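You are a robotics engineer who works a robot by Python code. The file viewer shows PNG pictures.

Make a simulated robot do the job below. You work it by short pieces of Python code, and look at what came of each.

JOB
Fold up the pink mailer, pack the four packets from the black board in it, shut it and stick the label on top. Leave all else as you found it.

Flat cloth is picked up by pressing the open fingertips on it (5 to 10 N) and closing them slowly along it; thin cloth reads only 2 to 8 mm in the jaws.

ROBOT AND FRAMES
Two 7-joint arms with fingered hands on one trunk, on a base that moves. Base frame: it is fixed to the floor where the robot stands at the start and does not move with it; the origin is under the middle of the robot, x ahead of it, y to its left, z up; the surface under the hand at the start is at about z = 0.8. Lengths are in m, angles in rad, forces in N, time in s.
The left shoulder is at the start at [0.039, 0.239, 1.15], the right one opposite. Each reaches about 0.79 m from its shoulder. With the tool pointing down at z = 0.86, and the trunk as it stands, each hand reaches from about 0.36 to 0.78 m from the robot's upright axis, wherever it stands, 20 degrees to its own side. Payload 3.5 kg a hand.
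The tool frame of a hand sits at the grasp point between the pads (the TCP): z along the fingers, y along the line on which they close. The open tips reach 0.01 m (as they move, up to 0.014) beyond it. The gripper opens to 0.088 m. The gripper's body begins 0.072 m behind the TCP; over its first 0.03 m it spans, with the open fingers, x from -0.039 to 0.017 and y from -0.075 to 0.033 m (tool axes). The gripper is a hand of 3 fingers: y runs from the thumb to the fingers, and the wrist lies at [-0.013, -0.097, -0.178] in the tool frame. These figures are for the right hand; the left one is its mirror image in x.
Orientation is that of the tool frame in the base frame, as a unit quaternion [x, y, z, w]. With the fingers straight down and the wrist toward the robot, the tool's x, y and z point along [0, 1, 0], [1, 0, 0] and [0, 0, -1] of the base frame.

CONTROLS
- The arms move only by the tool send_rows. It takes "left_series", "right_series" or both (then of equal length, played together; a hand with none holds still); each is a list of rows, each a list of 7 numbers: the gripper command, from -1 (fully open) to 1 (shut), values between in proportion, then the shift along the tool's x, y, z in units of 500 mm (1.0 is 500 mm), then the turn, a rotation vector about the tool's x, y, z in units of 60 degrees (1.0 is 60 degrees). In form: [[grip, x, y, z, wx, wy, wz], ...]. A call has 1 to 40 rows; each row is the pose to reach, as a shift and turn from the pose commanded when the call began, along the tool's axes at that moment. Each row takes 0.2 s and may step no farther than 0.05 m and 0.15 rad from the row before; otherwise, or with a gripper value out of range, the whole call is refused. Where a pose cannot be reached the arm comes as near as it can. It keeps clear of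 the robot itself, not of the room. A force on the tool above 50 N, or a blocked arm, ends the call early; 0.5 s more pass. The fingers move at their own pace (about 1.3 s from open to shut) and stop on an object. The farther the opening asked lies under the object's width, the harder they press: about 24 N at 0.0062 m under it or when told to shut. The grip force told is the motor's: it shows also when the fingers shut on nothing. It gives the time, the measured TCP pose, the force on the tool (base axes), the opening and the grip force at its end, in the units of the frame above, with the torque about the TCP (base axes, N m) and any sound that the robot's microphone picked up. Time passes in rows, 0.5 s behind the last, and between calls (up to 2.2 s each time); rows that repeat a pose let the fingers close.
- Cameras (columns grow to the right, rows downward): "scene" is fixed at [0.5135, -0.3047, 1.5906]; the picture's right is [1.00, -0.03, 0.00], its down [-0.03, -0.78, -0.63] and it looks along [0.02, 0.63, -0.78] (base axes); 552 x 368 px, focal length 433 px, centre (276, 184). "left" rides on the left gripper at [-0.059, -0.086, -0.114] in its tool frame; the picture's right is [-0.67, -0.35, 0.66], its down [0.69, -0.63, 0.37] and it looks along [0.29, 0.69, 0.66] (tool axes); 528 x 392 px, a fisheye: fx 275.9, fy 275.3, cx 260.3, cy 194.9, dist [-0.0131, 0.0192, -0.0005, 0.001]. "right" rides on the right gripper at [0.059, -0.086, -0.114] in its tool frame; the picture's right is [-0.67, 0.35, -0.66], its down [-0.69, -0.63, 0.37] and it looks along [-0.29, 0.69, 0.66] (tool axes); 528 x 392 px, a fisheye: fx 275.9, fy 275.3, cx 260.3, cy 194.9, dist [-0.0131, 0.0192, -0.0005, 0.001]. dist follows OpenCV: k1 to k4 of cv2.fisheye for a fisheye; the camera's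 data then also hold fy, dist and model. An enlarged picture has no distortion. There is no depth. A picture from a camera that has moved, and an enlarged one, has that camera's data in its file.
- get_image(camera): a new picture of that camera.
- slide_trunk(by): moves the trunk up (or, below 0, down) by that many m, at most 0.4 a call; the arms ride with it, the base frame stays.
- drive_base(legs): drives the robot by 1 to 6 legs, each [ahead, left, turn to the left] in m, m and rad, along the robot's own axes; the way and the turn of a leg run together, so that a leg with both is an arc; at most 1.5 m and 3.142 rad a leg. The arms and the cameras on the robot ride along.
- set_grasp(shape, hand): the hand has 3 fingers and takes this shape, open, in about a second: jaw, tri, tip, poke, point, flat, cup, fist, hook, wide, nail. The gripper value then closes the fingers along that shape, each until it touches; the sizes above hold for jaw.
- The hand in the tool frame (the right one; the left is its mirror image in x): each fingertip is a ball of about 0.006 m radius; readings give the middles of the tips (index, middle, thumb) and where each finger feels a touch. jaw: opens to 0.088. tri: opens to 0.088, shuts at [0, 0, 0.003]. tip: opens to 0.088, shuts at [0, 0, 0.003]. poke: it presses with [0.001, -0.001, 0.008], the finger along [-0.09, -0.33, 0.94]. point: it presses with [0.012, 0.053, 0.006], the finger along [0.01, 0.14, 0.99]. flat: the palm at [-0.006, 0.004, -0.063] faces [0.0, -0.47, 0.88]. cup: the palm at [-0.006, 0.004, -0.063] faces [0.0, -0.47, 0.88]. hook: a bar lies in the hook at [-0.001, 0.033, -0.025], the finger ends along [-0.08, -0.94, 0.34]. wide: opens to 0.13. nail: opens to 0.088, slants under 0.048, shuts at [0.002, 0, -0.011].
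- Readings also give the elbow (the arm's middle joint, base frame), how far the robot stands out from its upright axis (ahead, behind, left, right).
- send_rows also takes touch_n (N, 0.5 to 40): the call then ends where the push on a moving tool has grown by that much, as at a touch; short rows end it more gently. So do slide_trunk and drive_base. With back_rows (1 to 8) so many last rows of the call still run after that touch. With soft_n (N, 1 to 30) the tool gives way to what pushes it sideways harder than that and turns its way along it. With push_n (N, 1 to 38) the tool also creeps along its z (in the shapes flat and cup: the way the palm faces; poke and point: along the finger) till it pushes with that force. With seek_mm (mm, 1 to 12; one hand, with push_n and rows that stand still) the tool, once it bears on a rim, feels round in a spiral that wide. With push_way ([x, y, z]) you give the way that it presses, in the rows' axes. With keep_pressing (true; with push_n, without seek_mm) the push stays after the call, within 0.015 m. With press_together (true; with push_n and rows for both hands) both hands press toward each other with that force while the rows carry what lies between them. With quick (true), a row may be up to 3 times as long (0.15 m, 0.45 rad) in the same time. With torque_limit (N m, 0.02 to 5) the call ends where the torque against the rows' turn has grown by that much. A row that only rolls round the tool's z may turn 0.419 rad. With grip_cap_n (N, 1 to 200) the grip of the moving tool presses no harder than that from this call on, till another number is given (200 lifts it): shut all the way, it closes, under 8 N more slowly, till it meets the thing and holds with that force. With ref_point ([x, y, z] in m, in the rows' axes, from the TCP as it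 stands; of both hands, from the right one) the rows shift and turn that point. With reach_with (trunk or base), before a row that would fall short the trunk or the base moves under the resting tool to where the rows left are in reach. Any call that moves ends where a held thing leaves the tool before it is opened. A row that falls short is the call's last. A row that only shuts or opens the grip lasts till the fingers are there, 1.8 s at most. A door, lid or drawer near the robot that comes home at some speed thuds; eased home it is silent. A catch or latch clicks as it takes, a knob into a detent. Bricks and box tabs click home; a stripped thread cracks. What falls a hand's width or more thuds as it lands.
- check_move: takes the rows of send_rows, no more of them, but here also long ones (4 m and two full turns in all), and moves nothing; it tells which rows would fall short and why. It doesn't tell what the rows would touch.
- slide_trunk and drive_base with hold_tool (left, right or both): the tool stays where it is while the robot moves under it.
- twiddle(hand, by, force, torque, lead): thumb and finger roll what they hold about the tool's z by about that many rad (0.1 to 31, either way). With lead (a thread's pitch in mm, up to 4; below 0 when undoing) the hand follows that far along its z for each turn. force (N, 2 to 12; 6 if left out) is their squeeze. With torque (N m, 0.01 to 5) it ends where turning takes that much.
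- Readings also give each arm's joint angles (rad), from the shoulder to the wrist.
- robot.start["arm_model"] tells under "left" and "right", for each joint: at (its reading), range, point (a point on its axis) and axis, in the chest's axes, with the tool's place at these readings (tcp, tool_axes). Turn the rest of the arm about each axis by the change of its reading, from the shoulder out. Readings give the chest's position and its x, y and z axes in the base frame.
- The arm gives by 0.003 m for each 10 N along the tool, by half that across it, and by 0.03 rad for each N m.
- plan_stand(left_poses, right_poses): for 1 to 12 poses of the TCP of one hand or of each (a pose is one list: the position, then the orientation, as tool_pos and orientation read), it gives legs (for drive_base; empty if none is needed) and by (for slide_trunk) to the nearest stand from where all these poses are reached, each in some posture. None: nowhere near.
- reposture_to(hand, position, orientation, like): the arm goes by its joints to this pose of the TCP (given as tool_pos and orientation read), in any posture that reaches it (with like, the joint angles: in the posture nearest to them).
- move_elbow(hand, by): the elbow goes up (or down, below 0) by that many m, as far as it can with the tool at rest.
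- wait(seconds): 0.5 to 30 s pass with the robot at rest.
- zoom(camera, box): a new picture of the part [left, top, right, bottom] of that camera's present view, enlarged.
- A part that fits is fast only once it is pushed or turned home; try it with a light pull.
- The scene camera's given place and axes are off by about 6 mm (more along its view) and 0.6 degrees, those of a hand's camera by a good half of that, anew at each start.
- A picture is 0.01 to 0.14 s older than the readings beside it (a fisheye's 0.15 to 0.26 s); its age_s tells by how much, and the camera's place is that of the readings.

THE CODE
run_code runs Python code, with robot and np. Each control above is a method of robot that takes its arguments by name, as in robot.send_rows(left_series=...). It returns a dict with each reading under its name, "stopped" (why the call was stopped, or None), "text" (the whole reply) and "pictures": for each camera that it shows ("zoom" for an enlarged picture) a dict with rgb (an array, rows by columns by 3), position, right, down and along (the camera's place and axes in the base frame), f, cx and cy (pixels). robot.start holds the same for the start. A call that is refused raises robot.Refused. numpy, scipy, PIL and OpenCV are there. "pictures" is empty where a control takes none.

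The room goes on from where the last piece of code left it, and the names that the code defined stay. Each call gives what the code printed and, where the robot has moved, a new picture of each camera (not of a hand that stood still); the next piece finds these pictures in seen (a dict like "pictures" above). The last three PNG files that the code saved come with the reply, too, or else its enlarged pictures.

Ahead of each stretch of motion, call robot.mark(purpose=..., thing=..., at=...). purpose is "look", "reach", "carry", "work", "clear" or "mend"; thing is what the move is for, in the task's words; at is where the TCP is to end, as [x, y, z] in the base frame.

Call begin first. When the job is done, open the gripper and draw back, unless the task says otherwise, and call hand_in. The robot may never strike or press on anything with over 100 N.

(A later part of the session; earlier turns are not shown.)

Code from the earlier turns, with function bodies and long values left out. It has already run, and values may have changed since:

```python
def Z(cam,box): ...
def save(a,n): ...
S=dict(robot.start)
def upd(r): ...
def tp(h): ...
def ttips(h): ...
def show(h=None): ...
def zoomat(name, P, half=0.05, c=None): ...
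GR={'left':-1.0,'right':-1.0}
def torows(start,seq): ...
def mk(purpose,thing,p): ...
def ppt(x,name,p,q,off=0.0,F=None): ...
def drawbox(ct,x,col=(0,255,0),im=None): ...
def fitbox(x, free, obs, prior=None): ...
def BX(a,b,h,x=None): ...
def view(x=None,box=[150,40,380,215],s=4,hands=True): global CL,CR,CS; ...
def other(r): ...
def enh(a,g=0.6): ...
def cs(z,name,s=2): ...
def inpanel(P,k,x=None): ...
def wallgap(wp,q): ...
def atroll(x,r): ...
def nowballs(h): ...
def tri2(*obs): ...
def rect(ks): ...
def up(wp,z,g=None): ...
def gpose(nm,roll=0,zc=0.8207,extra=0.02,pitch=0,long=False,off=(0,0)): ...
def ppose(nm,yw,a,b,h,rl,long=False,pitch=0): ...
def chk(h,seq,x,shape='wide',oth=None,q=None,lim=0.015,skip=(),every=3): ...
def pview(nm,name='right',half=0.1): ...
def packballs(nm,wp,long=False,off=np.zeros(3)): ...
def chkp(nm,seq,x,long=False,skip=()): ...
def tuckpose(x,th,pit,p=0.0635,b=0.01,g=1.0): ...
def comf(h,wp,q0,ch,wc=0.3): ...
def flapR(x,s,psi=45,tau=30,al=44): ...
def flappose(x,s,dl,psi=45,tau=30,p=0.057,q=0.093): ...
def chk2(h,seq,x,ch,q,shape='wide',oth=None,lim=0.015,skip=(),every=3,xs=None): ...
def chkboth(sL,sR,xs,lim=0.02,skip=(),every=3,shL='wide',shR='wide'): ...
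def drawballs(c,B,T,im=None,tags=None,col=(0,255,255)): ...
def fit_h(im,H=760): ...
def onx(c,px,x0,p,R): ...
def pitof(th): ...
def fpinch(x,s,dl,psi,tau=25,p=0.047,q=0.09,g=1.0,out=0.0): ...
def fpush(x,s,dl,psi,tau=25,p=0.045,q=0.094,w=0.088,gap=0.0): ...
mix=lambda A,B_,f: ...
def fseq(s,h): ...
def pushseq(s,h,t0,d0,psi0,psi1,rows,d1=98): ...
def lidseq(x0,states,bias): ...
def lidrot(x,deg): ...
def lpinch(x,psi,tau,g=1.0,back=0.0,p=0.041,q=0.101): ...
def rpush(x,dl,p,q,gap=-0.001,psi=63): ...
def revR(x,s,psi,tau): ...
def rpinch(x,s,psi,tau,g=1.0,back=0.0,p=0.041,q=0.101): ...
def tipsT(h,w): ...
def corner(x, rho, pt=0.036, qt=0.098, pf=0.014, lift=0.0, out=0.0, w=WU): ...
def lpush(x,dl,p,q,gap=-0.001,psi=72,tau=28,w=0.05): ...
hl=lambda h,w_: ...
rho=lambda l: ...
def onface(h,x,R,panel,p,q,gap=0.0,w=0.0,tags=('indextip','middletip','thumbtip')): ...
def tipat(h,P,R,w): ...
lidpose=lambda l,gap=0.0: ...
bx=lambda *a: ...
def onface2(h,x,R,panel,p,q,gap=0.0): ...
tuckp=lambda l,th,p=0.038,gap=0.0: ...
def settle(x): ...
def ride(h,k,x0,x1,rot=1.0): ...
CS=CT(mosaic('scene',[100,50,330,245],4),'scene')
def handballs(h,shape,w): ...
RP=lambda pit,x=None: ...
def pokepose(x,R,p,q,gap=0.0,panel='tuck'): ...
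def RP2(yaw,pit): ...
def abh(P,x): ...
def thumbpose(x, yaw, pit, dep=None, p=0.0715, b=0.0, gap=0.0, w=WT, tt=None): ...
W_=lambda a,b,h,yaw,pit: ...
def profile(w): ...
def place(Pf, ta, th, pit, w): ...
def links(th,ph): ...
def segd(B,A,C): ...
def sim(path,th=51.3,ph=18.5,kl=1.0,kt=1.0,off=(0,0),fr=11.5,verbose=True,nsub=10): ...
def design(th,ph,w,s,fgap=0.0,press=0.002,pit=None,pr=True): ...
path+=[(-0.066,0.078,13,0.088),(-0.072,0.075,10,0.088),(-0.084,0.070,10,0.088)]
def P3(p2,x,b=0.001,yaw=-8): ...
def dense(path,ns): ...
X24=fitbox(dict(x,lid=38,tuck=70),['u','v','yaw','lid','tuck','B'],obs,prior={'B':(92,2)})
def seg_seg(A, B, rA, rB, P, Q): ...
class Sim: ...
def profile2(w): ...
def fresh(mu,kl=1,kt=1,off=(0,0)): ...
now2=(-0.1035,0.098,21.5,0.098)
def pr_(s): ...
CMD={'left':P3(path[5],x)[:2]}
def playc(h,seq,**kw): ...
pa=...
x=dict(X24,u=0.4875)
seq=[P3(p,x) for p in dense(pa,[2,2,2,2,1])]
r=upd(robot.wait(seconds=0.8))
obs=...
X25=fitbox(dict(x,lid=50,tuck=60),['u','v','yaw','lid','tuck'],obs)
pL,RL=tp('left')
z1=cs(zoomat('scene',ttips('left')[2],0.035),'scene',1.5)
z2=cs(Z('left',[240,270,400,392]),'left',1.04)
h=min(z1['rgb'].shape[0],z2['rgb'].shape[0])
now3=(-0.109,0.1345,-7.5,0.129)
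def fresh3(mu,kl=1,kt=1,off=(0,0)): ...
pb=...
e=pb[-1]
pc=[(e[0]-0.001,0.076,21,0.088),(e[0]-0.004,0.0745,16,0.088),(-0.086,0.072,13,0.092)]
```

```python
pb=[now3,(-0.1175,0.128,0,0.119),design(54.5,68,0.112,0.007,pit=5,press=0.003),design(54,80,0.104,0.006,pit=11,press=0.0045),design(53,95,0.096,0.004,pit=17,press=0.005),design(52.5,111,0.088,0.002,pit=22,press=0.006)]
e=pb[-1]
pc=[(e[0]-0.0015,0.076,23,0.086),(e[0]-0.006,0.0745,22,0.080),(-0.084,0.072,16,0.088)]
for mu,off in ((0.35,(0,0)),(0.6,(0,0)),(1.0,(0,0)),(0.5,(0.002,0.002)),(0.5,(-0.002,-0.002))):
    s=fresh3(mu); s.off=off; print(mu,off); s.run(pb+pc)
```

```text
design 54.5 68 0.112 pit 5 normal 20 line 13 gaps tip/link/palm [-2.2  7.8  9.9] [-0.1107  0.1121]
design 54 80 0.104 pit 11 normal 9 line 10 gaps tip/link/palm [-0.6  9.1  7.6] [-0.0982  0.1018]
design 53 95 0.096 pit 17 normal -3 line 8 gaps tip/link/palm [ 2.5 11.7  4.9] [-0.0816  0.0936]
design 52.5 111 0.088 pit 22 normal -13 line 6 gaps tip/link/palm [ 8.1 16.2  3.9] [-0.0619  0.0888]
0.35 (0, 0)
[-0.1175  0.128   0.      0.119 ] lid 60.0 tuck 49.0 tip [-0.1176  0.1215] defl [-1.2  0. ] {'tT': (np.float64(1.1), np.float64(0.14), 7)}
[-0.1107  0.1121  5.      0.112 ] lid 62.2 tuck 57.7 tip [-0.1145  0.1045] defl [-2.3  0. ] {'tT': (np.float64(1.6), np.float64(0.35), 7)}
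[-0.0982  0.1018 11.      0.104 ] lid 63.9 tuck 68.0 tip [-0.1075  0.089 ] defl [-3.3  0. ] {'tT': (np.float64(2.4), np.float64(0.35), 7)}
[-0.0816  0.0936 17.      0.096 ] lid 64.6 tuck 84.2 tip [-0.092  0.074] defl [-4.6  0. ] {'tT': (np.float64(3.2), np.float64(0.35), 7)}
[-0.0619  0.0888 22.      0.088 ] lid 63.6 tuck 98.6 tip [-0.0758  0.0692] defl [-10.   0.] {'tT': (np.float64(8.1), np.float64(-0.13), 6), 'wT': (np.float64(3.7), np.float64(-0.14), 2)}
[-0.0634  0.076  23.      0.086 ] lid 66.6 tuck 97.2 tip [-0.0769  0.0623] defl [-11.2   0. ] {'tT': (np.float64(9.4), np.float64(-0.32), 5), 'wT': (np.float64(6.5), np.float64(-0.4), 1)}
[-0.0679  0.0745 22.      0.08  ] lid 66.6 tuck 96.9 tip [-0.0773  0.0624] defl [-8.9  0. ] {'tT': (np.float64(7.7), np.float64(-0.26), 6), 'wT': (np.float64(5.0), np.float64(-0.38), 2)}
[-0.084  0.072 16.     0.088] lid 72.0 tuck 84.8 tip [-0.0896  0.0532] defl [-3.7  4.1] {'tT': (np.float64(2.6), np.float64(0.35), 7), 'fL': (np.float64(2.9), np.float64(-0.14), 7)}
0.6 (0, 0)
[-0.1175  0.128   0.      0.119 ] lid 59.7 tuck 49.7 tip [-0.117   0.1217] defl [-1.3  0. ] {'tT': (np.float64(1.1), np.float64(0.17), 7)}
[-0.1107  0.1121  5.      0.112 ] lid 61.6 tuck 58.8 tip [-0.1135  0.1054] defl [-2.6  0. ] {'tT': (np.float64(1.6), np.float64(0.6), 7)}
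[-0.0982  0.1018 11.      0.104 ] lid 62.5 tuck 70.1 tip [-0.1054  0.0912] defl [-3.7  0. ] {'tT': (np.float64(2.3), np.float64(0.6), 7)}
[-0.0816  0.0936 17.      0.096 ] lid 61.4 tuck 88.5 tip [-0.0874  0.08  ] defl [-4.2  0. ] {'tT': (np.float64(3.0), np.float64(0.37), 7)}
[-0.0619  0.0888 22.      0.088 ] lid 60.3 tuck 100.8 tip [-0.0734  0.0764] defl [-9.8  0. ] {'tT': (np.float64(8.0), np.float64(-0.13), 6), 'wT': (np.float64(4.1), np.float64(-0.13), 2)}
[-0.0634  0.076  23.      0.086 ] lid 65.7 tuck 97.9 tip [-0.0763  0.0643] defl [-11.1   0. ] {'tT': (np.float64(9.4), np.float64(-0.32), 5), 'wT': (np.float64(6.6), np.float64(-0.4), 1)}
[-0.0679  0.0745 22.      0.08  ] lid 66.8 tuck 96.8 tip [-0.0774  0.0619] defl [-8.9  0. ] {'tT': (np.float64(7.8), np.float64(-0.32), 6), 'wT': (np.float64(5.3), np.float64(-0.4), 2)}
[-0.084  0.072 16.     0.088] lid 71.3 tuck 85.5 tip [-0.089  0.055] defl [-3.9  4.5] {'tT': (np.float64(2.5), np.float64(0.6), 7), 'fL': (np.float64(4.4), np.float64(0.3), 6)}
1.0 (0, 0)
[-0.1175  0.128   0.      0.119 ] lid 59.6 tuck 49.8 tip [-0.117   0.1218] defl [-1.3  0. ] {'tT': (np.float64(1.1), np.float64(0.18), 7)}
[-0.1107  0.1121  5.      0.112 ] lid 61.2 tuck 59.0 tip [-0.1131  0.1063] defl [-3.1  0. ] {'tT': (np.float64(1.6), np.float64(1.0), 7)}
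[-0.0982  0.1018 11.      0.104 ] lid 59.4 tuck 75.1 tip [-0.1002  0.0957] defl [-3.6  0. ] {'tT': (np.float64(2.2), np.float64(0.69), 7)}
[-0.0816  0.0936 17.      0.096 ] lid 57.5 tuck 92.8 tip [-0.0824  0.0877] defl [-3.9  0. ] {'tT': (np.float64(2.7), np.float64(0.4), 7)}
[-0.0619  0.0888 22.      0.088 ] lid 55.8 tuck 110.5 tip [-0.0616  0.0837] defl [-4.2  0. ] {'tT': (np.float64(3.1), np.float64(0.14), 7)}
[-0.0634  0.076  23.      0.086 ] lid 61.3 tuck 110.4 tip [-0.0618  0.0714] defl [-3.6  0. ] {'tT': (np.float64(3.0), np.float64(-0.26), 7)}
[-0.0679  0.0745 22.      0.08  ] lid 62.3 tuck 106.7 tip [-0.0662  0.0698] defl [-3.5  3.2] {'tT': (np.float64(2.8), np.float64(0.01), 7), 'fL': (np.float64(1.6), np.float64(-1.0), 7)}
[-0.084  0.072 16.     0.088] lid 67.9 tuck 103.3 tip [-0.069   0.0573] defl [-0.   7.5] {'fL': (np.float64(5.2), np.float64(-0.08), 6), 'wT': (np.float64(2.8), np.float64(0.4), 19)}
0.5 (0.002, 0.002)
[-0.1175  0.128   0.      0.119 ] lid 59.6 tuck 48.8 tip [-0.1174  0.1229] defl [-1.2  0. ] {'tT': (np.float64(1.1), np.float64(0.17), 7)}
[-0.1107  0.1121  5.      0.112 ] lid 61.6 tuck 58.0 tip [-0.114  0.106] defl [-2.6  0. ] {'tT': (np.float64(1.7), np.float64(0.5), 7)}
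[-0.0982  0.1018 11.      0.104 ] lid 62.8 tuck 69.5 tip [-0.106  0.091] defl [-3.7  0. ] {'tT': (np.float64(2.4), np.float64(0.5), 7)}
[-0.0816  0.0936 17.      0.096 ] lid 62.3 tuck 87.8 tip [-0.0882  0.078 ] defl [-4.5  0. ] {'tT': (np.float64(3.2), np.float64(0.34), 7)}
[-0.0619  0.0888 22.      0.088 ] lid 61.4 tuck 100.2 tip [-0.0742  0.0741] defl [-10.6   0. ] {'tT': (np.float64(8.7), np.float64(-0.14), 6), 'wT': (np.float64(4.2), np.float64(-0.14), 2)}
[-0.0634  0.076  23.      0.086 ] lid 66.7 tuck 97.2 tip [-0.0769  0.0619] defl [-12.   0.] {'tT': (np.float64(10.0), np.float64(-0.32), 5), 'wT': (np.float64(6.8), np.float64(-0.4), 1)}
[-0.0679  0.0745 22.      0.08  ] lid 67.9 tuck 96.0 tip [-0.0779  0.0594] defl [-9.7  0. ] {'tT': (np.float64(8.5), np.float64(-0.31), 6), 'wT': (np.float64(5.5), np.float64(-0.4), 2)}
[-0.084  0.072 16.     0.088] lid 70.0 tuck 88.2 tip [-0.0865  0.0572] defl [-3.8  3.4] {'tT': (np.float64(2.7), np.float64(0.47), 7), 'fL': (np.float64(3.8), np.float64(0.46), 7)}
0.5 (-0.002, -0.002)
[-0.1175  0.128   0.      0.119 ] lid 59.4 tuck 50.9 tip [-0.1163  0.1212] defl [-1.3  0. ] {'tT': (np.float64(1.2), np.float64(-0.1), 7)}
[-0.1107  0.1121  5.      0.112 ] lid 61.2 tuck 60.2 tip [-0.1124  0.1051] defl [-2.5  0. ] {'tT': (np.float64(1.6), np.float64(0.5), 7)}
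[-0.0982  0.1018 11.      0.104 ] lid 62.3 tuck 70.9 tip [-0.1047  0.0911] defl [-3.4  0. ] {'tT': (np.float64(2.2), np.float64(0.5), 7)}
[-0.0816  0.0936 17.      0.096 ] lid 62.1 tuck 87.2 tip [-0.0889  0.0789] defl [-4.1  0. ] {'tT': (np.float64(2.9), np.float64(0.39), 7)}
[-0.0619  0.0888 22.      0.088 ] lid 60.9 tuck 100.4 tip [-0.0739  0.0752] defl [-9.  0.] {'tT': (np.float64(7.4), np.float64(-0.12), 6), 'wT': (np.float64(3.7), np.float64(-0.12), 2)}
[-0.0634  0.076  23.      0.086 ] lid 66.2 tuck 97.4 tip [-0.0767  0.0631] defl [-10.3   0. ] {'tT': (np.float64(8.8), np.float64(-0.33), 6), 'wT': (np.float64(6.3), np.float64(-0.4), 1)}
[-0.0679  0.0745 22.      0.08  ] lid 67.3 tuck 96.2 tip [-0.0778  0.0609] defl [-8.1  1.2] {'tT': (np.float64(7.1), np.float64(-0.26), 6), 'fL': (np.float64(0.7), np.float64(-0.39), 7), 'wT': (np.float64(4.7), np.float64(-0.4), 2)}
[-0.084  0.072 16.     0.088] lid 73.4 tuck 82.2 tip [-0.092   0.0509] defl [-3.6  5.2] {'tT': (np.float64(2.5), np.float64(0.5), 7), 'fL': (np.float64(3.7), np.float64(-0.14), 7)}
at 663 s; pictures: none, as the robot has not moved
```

```python
def facept(th,ph,p,pit,w,press=0.003):
    C,T=links(th,ph); d=(T-C)/0.0715; n=np.array([d[1],-d[0]]); n=n if n[0]<0 else -n
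    c=C+p*d+n*(0.0075-press); return (c[0],c[1],pit,w)
pb=[now3,facept(55.5,68,0.0675,1,0.116,0.0025),facept(56.5,80,0.067,10,0.102),facept(56.5,90,0.066,18,0.090)]
for mu in (0.35,0.5,0.8):
    s=fresh3(mu); print(mu); s.run(pb)
x=dict(X25,u=0.488,v=0.271,yaw=-11.3)
seq=[P3(p,x) for p in dense(pb,[3,3,3])]
chk('left',seq,dict(x,lid=54,tuck=90),'wide',nowballs('right'),lim=0.02,skip=('tuck','lid'))
mk('work','fold the tuck of the pink mailer',seq[-1][0])
r=playc('left',seq); print(abh(ttips('left'),x))
view(dict(x,lid=53.8,tuck=90),box=[110,40,290,190],s=5)
```

```text
0.35
[-0.1034  0.1206  1.      0.116 ] lid 61.4 tuck 55.6 tip [-0.1153  0.1094] defl [-2.4  0. ] {'tT': (np.float64(1.7), np.float64(0.35), 7)}
[-0.095   0.1062 10.      0.102 ] lid 64.6 tuck 65.0 tip [-0.1101  0.0898] defl [-3.5  0. ] {'tT': (np.float64(2.5), np.float64(0.35), 7)}
[-0.0858  0.0992 18.      0.09  ] lid 65.5 tuck 75.8 tip [-0.1006  0.0776] defl [-4.4  0. ] {'tT': (np.float64(3.1), np.float64(0.35), 7)}
0.5
[-0.1034  0.1206  1.      0.116 ] lid 57.2 tuck 63.8 tip [-0.1079  0.1136] defl [-2.9  0. ] {'tT': (np.float64(1.9), np.float64(0.5), 7)}
[-0.095   0.1062 10.      0.102 ] lid 58.8 tuck 75.3 tip [-0.0999  0.0975] defl [-3.6  0. ] {'tT': (np.float64(2.4), np.float64(0.5), 7)}
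[-0.0858  0.0992 18.      0.09  ] lid 59.0 tuck 85.4 tip [-0.0904  0.0886] defl [-4.  0.] {'tT': (np.float64(2.7), np.float64(0.48), 7)}
0.8
[-0.1034  0.1206  1.      0.116 ] lid 56.6 tuck 64.6 tip [-0.107   0.1146] defl [-3.3  0. ] {'tT': (np.float64(1.9), np.float64(0.8), 7)}
[-0.095   0.1062 10.      0.102 ] lid 57.5 tuck 77.0 tip [-0.0979  0.0996] defl [-3.7  0. ] {'tT': (np.float64(2.3), np.float64(0.67), 7)}
[-0.0858  0.0992 18.      0.09  ] lid 56.7 tuck 88.2 tip [-0.087   0.0929] defl [-3.8  0. ] {'tT': (np.float64(2.5), np.float64(0.5), 7)}
0 0.0 [ 0.9  0.6 -1.3  1.7  1.  -1.1  1.1] [0.19 0.52 1.17] []
3 0.0 [ 0.8  0.6 -1.3  1.8  0.7 -1.   1.1] [0.17 0.53 1.15] []
6 0.0 [ 0.7  0.6 -1.2  1.8  0.5 -0.9  1.1] [0.14 0.53 1.13] []
8 0.0 [ 0.6  0.7 -1.2  1.8  0.3 -0.8  1.1] [0.12 0.53 1.12] []
left p [0.451  0.2734 0.9172] y [ 0.901 -0.313  0.301] z [ 0.285 -0.097 -0.954] F [-3.5 -0.7  1.2] w 0.1129 gf 5.3 elb [0.118 0.533 1.113] q [ 0.64  0.65 -1.18  1.82  0.32 -0.82  1.13]
t 665.7 stopped None chest z 1.3077
   touch [None, None, [-0.0023, -0.0605, -0.001]] [] [[-0.005, 0.0603, -0.0044], [0.0086, 0.0598, -0.0043], [-0.0019, -0.0614, -0.0061]] [0.0, 0.1, 0.07] cmd-meas [-0.001  -0.0007  0.0004]
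[[ 0.0182 -0.0175  0.1363]
 [ 0.0196 -0.004   0.1361]
 [-0.0969  0.0015  0.1014]]
at 670 s; pictures: scene, left, a.png, b.png
```

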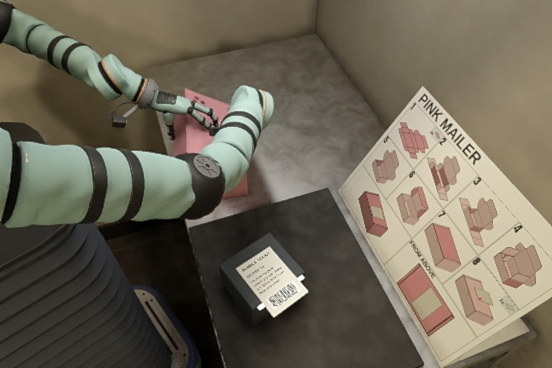

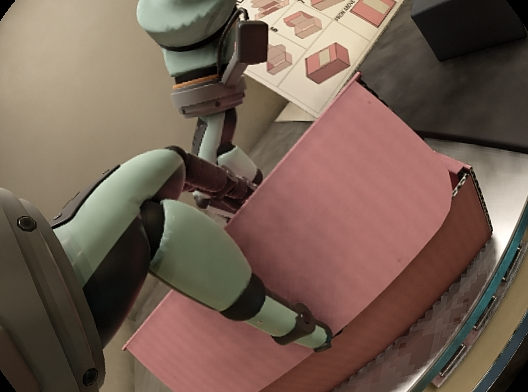

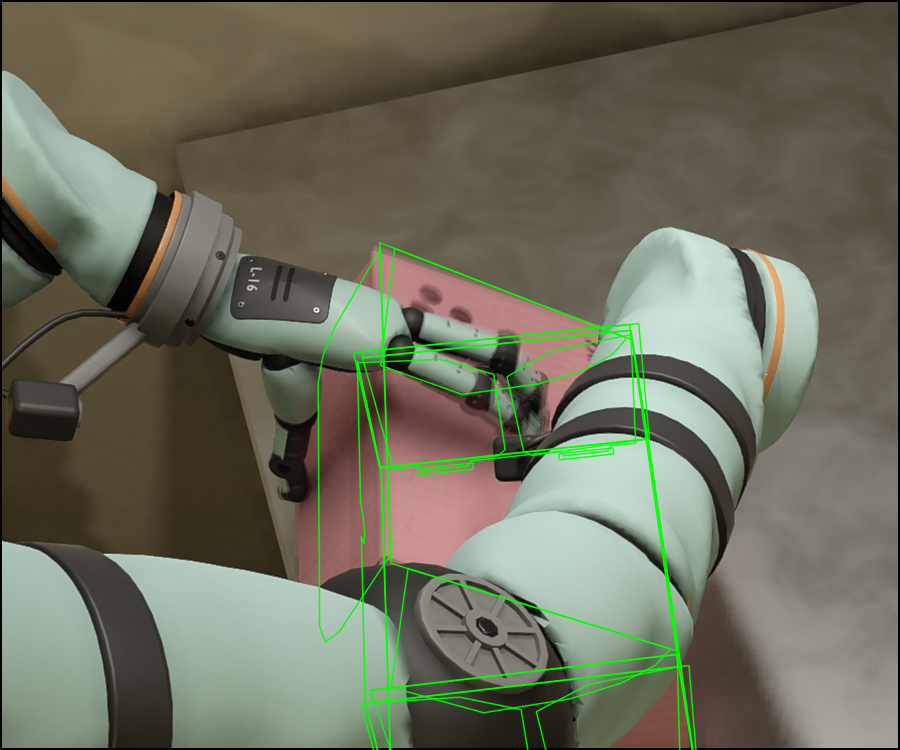

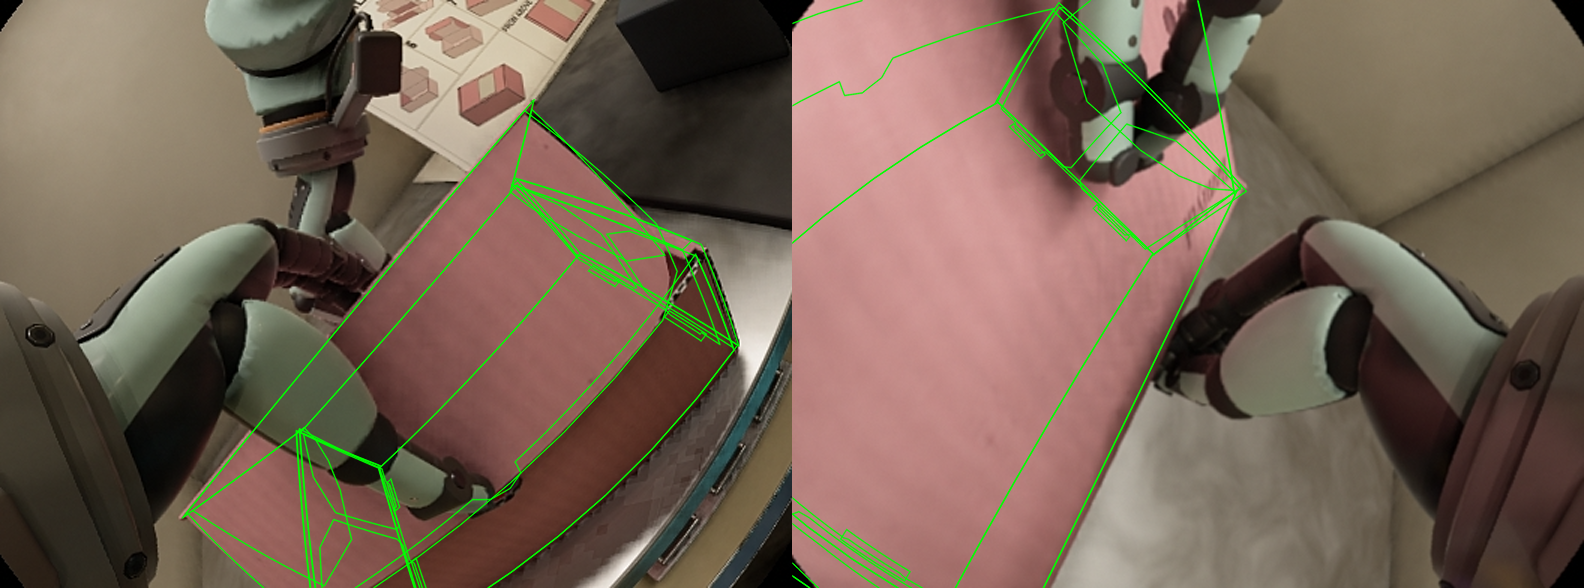

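```python
r=upd(robot.wait(seconds=0.8)); print([l for l in r['text'].split('\n') if l.startswith('left') and any(k in l for k in('touch','mean force','moment','tips','grip'))])
view(dict(x,lid=55,tuck=90),box=[110,40,290,190],s=5)
print(abh(ttips('left'),x))
z1=cs(zoomat('scene',BX(-0.06,0.03,0.11,x),0.06),'scene',1.5); z2=cs(Z('left',[330,60,528,260]),'left',1.04)
h=min(z1['rgb'].shape[0],z2['rgb'].shape[0]); save(np.hstack([enh(z1['rgb'])[:h],enh(z2['rgb'])[:h]]),'c.png'); print(z1['rgb'].shape,z2['rgb'].shape)
```

```text
['left_mean force: [-2.78, -1.08, 0.38]', 'left_moment: [-0.02, 0.03, 0.06]', 'left_grip_width: 0.0816', 'left_gripper_force: 0.0', 'left_fingertips: [[-0.0055, 0.0476, 0.0034], [0.009, 0.0506, 0.0031], [0.0003, -0.0493, 0.0005]]', 'left_touch: [-, -, [0.0008, -0.0473, 0.0051]]']
[[ 0.0088 -0.0166  0.1247]
 [ 0.0135 -0.0026  0.1258]
 [-0.0829  0.0019  0.0983]]
(552, 828, 3) (549, 549, 3)
at 678 s; pictures: scene, left, a.png, b.png, c.png
```

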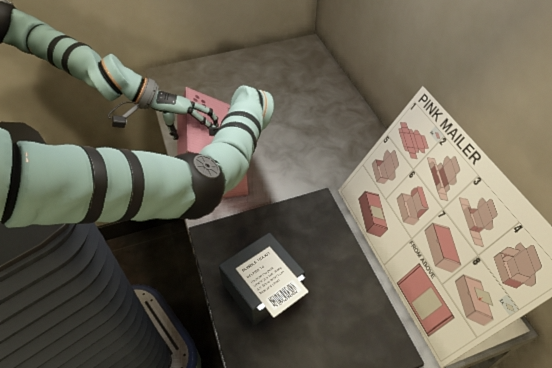

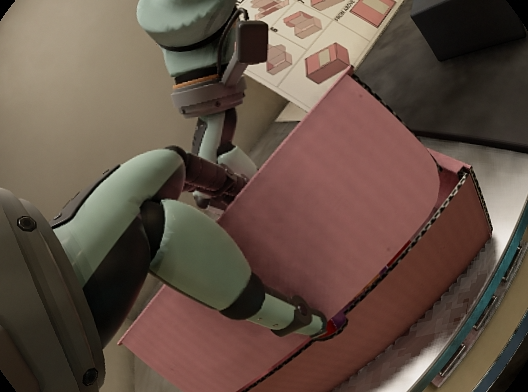

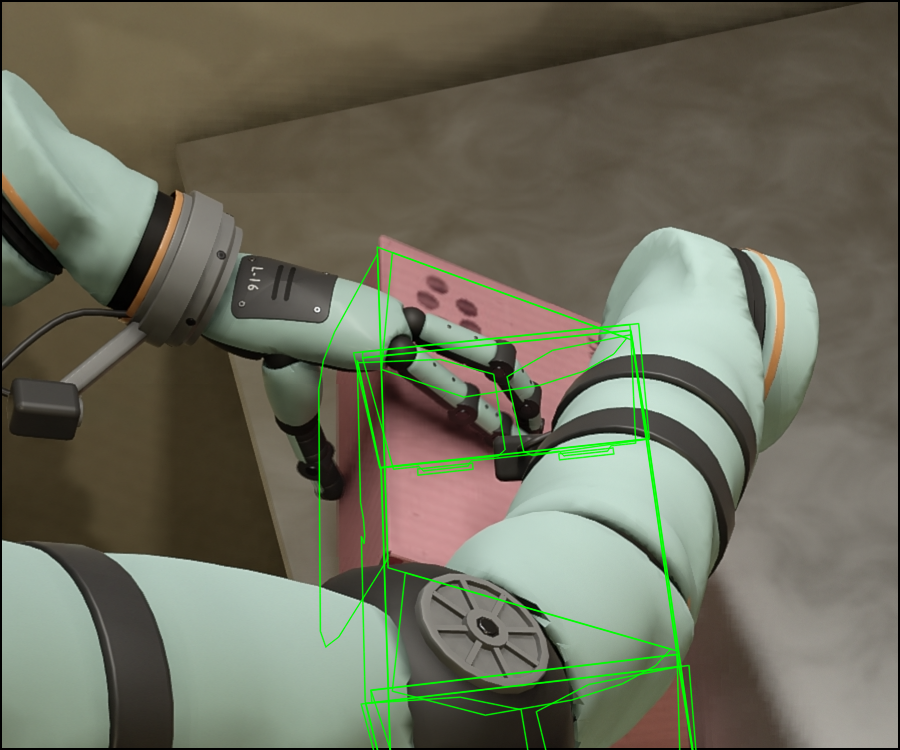

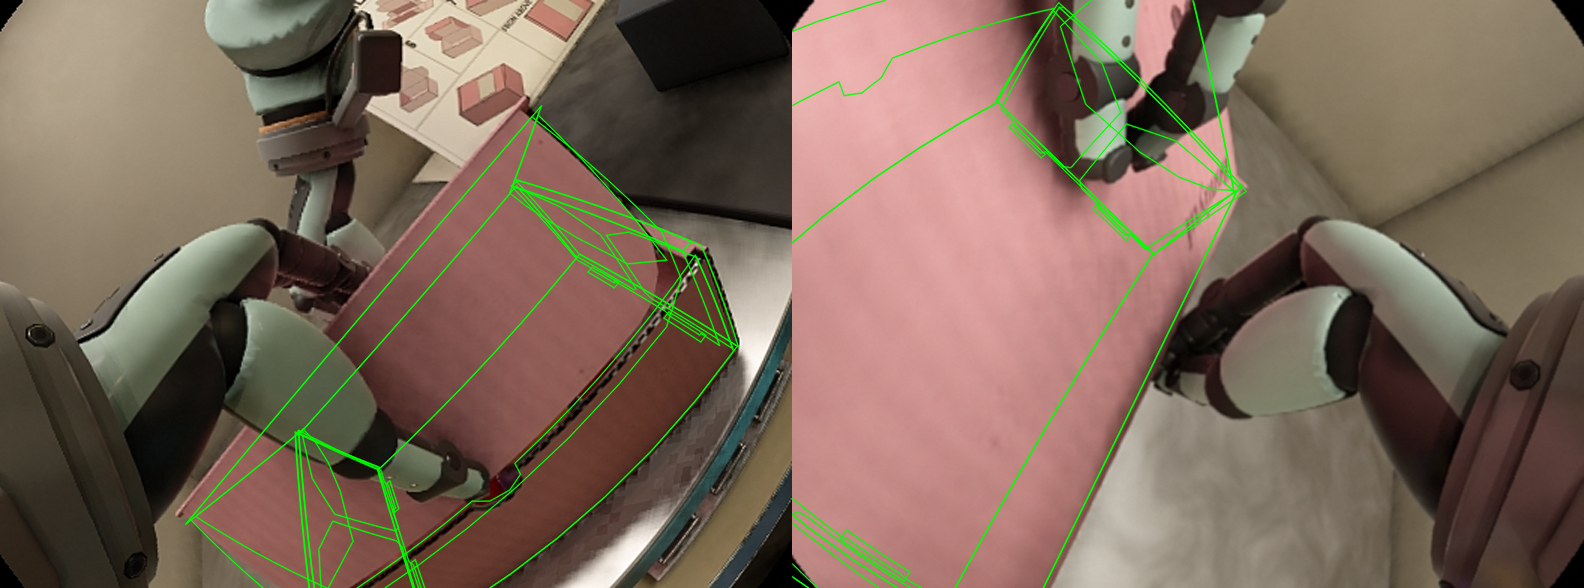

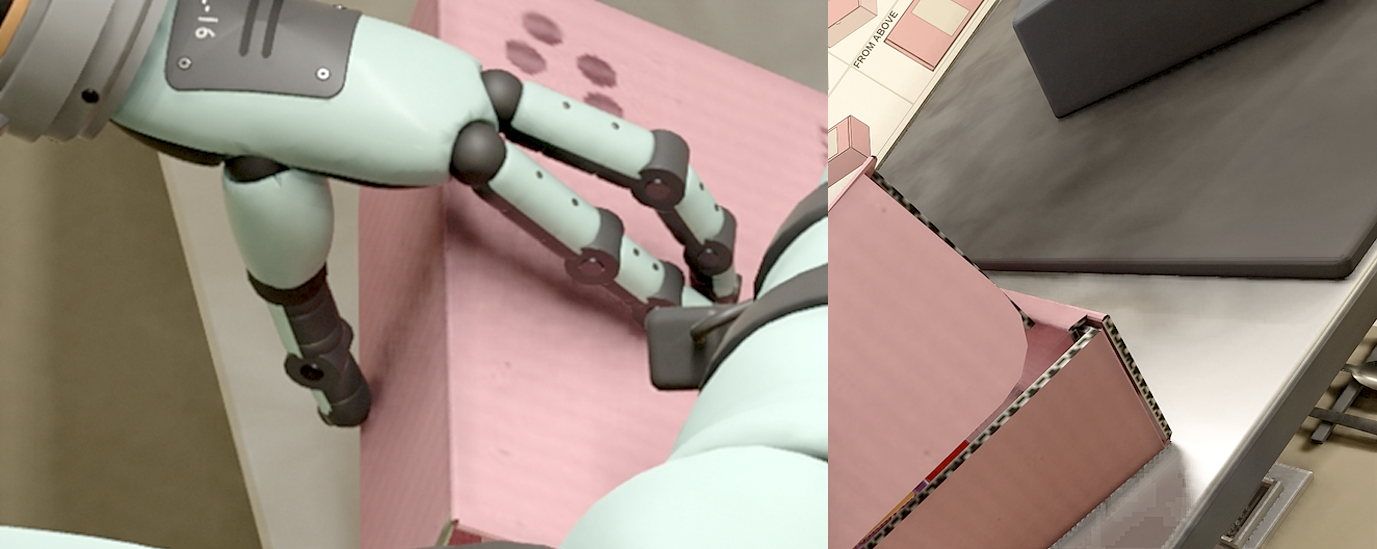

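```python
obs=[(CS,381,235,'lid',0.1345,0.103,-0.0015),(CS,389,555,'lid',0.1345,-0.103,-0.0015),(CL,525,97,'lid',0.1345,-0.103,-0.0015),(CL,177,515,'lid',0.1345,0.103,-0.0015),(CL,657,292,'tuck',0.0715,-0.078,-0.0015),(CL,706,248,'oR',0.080,-0.072,-0.0015),(CL,738,346,'F',0,-0.112,-0.0015),(CS,692,667,'oR',0.080,0.0705,-0.0015),(CL,507,494,'F',0.067,0,-0.0015)]
X26=fitbox(dict(x,lid=52,tuck=95),['u','v','z','yaw','lid','tuck'],obs,prior={'z':(0.8035,0.002)})
pL,RL=tp('left')
print('tip',abh(ppt(X26,'tuck',0.0715,0),X26),'crease',abh(ppt(X26,'tuck',0,0),X26),abh(ttips('left'),X26))
print(inpanel([pL+RL@np.array(S['left_touch'][2]),ttips('left')[2]],'tuck',X26),inpanel(ttips('left')[:2],'lid',X26))
save(drawbox(CS,X26),'a.png'); save(drawbox(CL,X26),'b.png')
z2=cs(Z('left',[270,270,390,380]),'left',2); B,T=np.array([np.r_[ttips('left')[2],0.0062]]),np.array(['t']); save(drawballs(z2,B,T,im=drawbox(dict(z2,rgb=enh(z2['rgb'])),X26)),'c.png')
```

```text
{'u': 0.4878, 'v': 0.2714, 'z': 0.8034, 'yaw': -11.2, 'F': 90.5, 'pitch': 0, 'roll': 0, 'B': 92.7, 'lid': 53.1, 'eBR': 90, 'eFR': 90, 'oR': 90, 'tR': 180, 'tuck': 98.6, 't1R': 76, 'oL': 90, 'eBL': 90, 'eFL': 90, 'tL': 180, 't1L': 78, 'dL': 89, 'dR': 89} res mm [0.9 2.  0.8 0.7 7.8 2.3 1.8 1.9 0.8]
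tip [-0.076  -0.      0.0887] crease [-0.0451 -0.      0.1532] [[ 0.009  -0.0169  0.1247]
 [ 0.0138 -0.003   0.1258]
 [-0.0826  0.0017  0.0983]]
[[ 0.0677  0.0017 -0.0055]
 [ 0.0657  0.0017 -0.0101]] [[ 0.0737 -0.0169 -0.0068]
 [ 0.0705 -0.003  -0.0104]]
at 680 s; pictures: a.png, b.png, c.png
```

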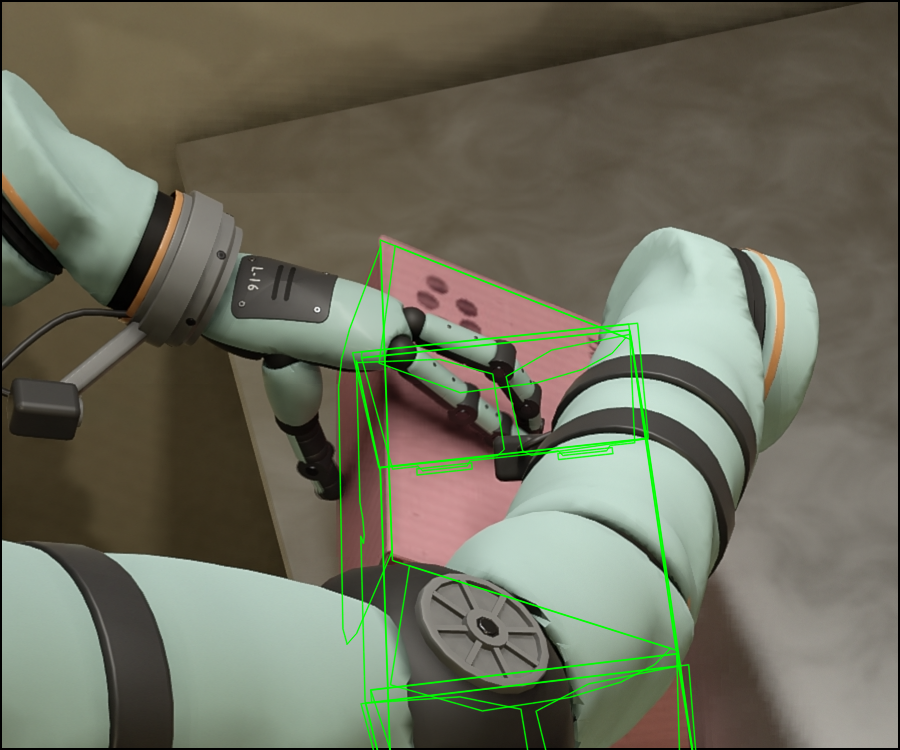

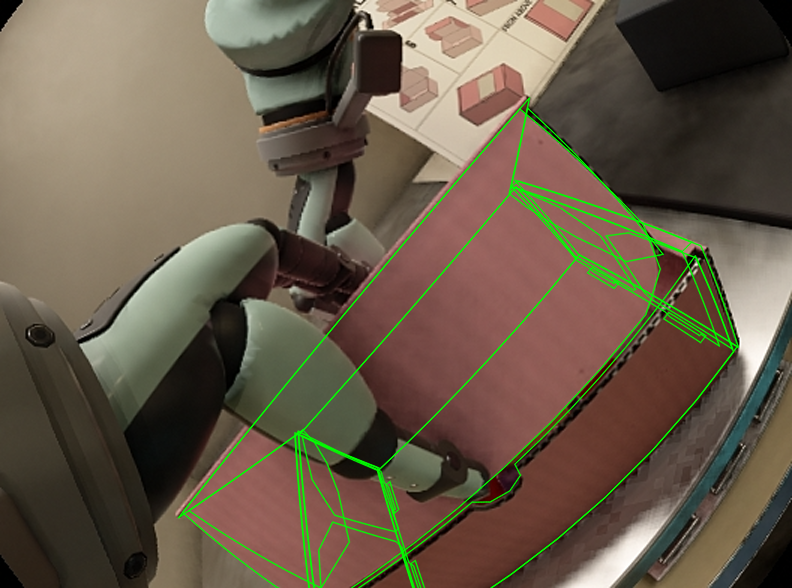

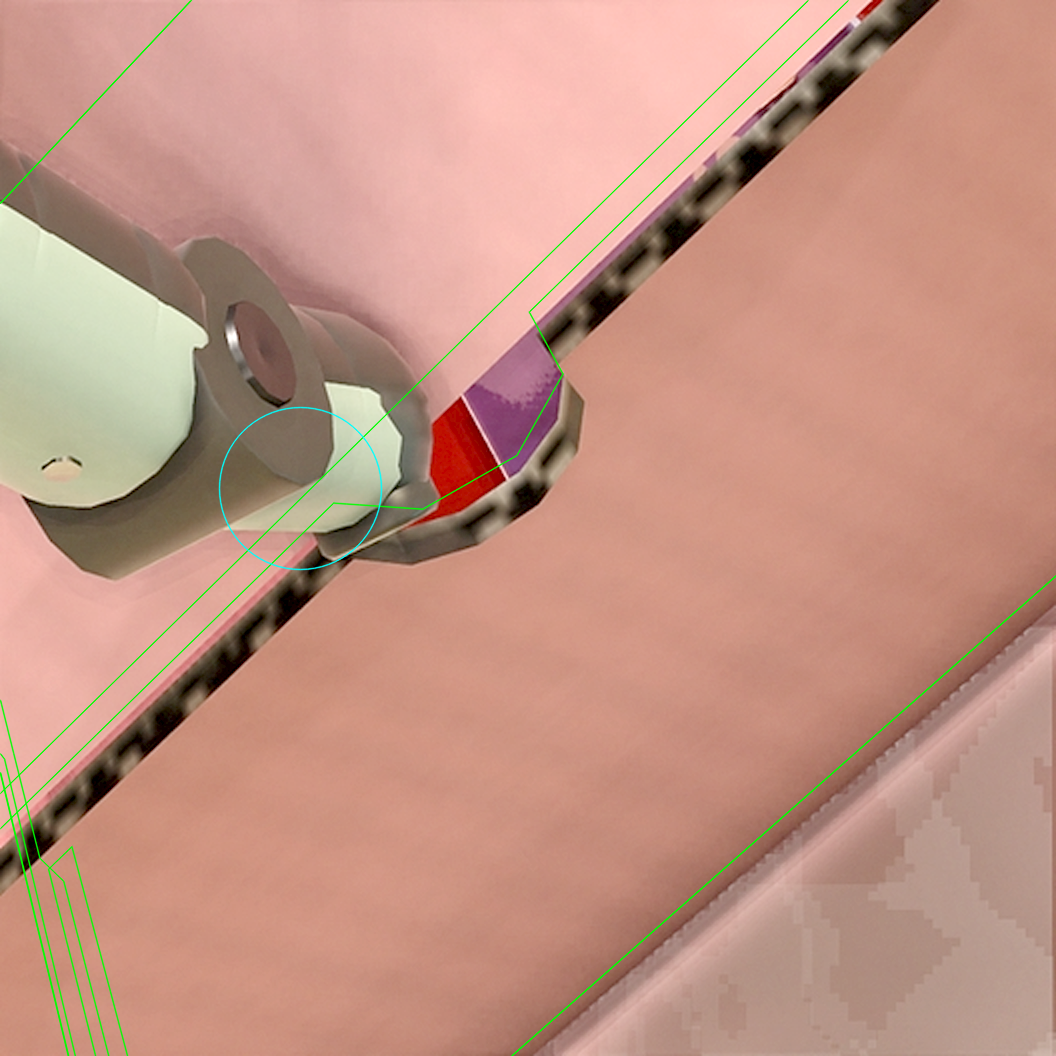

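```python
pc=[pb[-1],(-0.077,0.0975,21,0.09),(-0.0695,0.095,24,0.09),(-0.070,0.087,23,0.09),(-0.0712,0.0795,22,0.09)]
seq=[P3(p,x) for p in dense(pc,[2,2,2,2])]
mk('work','tuck in the flap of the pink mailer',seq[-1][0])
r=playc('left',seq,touch_n=9); print(abh(ttips('left'),X26))
view(dict(X26,lid=58,tuck=108),box=[110,40,290,190],s=5)
z2=cs(Z('left',[270,150,500,380]),'left',2); save(enh(z2['rgb']),'c.png')
```

```text
left p [0.4629 0.2701 0.9007] y [ 0.873 -0.308  0.378] z [ 0.355 -0.129 -0.926] F [-2.1 -0.2  1.4] w 0.0912 gf 0.1 elb [0.111 0.526 1.1  ] q [ 0.6   0.6  -1.16  1.72  0.14 -0.67  1.14]
t 682.7 stopped None chest z 1.3075
   touch [None, None, [0.0003, -0.043, 0.0033]] [] [[-0.005, 0.0491, 0.0023], [0.009, 0.0506, 0.0031], [0.0007, -0.0479, 0.0007]] [0.0, 0.07, 0.03] cmd-meas [0.0003 0.0001 0.0006]
[[ 0.021  -0.0177  0.1139]
 [ 0.0247 -0.0041  0.1137]
 [-0.0677  0.0009  0.0788]]
at 687 s; pictures: scene, left, a.png, b.png, c.png
```

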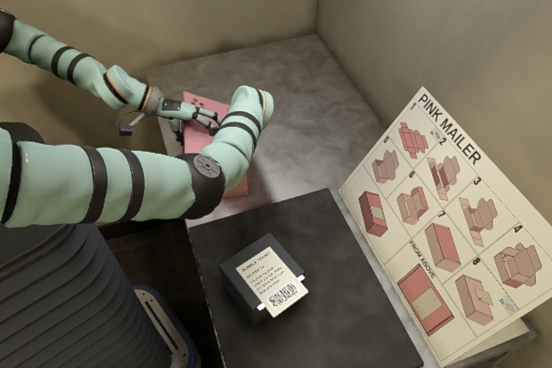

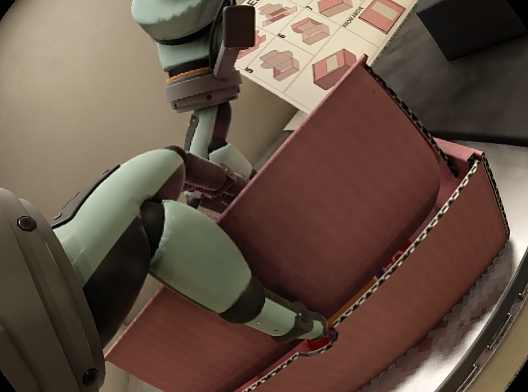

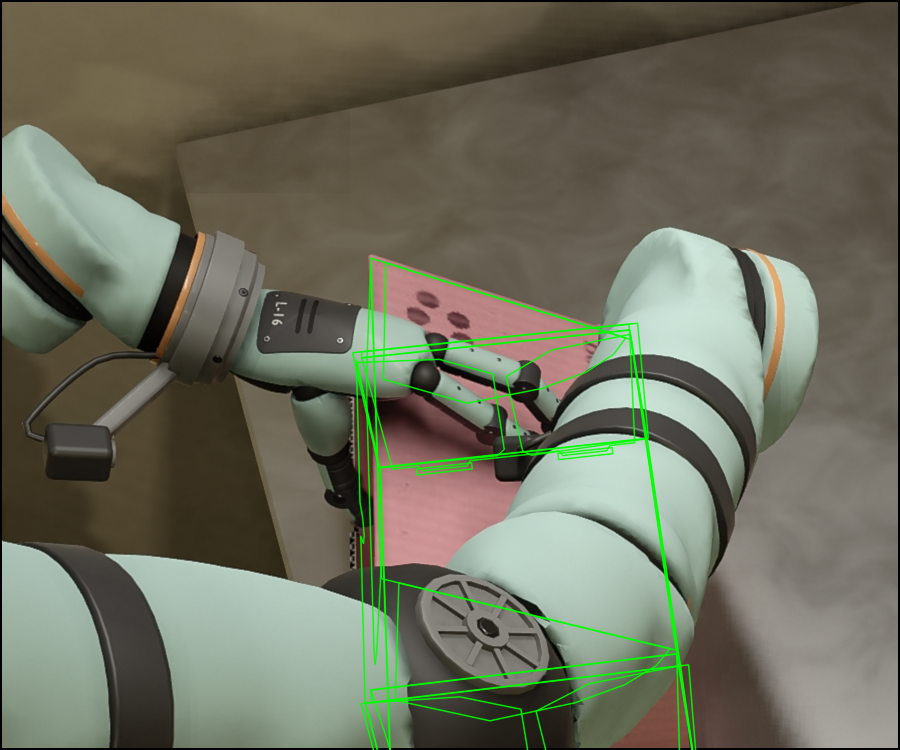

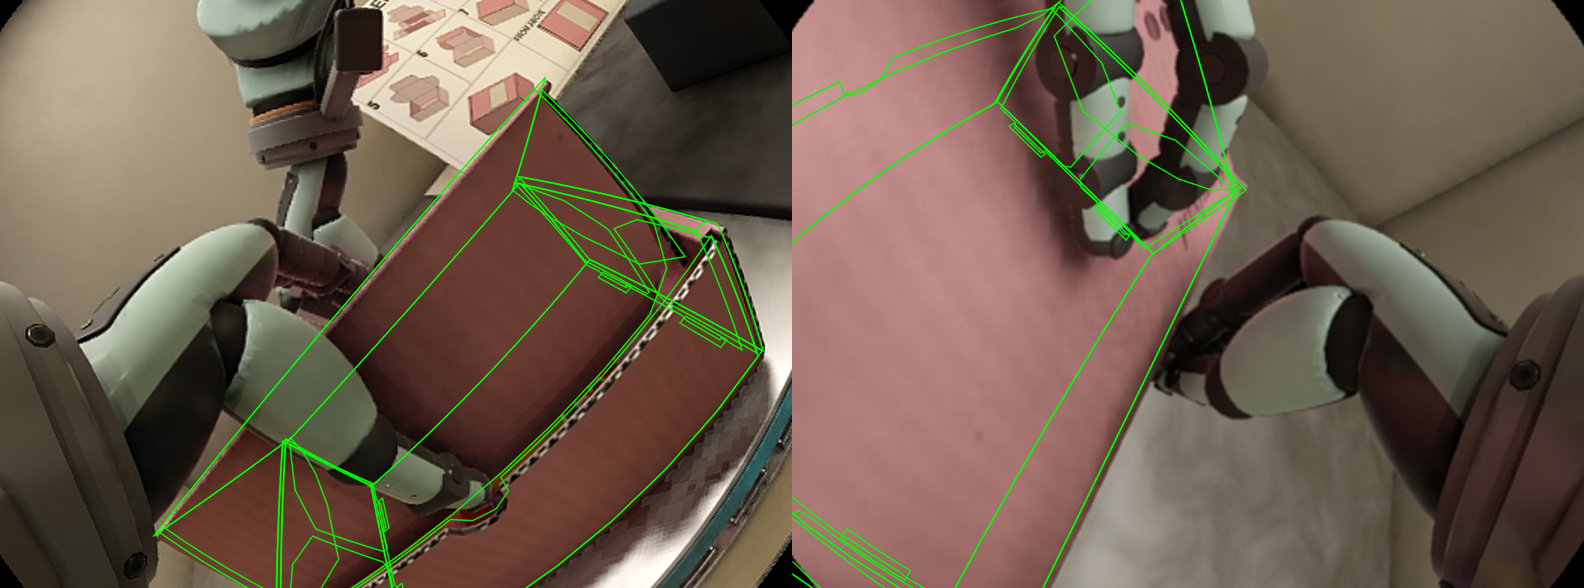

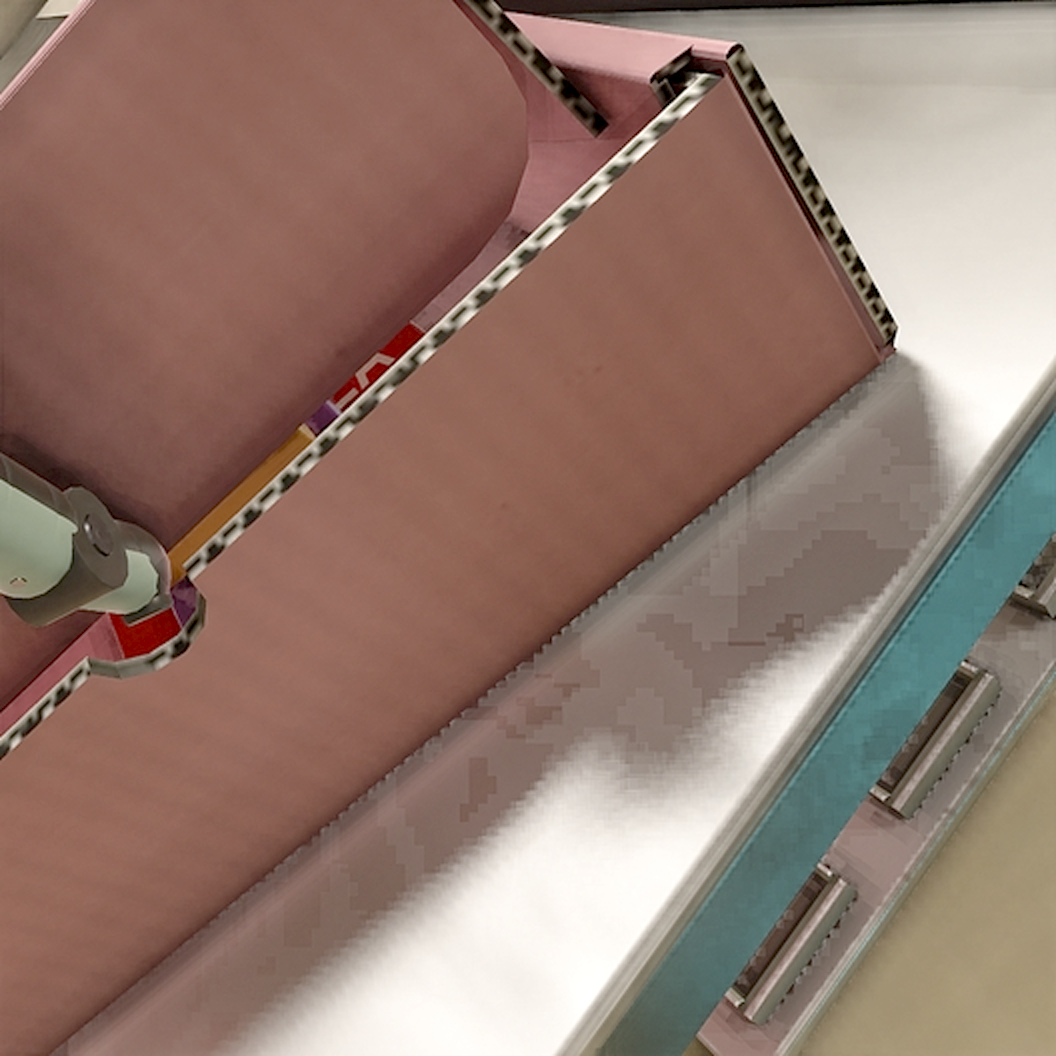

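```python
pd=[pc[-1],(-0.072,0.0765,21,0.09),(-0.083,0.076,18,0.09),(-0.093,0.072,14,0.09),(-0.099,0.066,9,0.09)]
seq=[P3(p,x) for p in dense(pd,[1,3,3,3])]
chk('left',seq,dict(X26,lid=80,tuck=97),'wide',nowballs('right'),lim=0.015,skip=('tuck','lid','F'))
mk('work','shut the lid of the pink mailer',seq[-1][0])
r=playc('left',seq,touch_n=13); print(abh(ttips('left'),X26))
view(dict(X26,lid=80,tuck=97),box=[110,40,290,190],s=5)
```

```text
0 0.0 [ 0.6  0.6 -1.2  1.7  0.2 -0.7  1.1] [0.12 0.52 1.1 ] []
3 0.0 [ 0.6  0.6 -1.2  1.7  0.2 -0.7  1.1] [0.12 0.53 1.11] []
6 0.0 [ 0.7  0.6 -1.2  1.7  0.3 -0.8  1.1] [0.12 0.53 1.11] []
9 0.0 [ 0.7  0.6 -1.3  1.7  0.4 -0.8  1.1] [0.14 0.53 1.12] []
left p [0.4398 0.2734 0.8788] y [ 0.931 -0.327  0.165] z [ 0.156 -0.054 -0.986] F [1.6 1.5 6.6] w 0.0865 gf 0.1 elb [0.138 0.528 1.12 ] q [ 0.7   0.61 -1.26  1.72  0.44 -0.85  1.11]
t 690.4 stopped None chest z 1.3076
   touch [[-0.0051, 0.0467, 0.0078], [0.0093, 0.0547, 0.0092], None] [] [[-0.0049, 0.0485, 0.0031], [0.0099, 0.053, 0.0029], [0.0003, -0.0509, 0.0007]] [0.03, -0.35, 0.06] cmd-meas [-0.001   0.0013 -0.0022]
[[-0.0003 -0.0191  0.0805]
 [ 0.0062 -0.0051  0.0815]
 [-0.097   0.      0.0665]]
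at 694 s; pictures: scene, left, a.png, b.png
```

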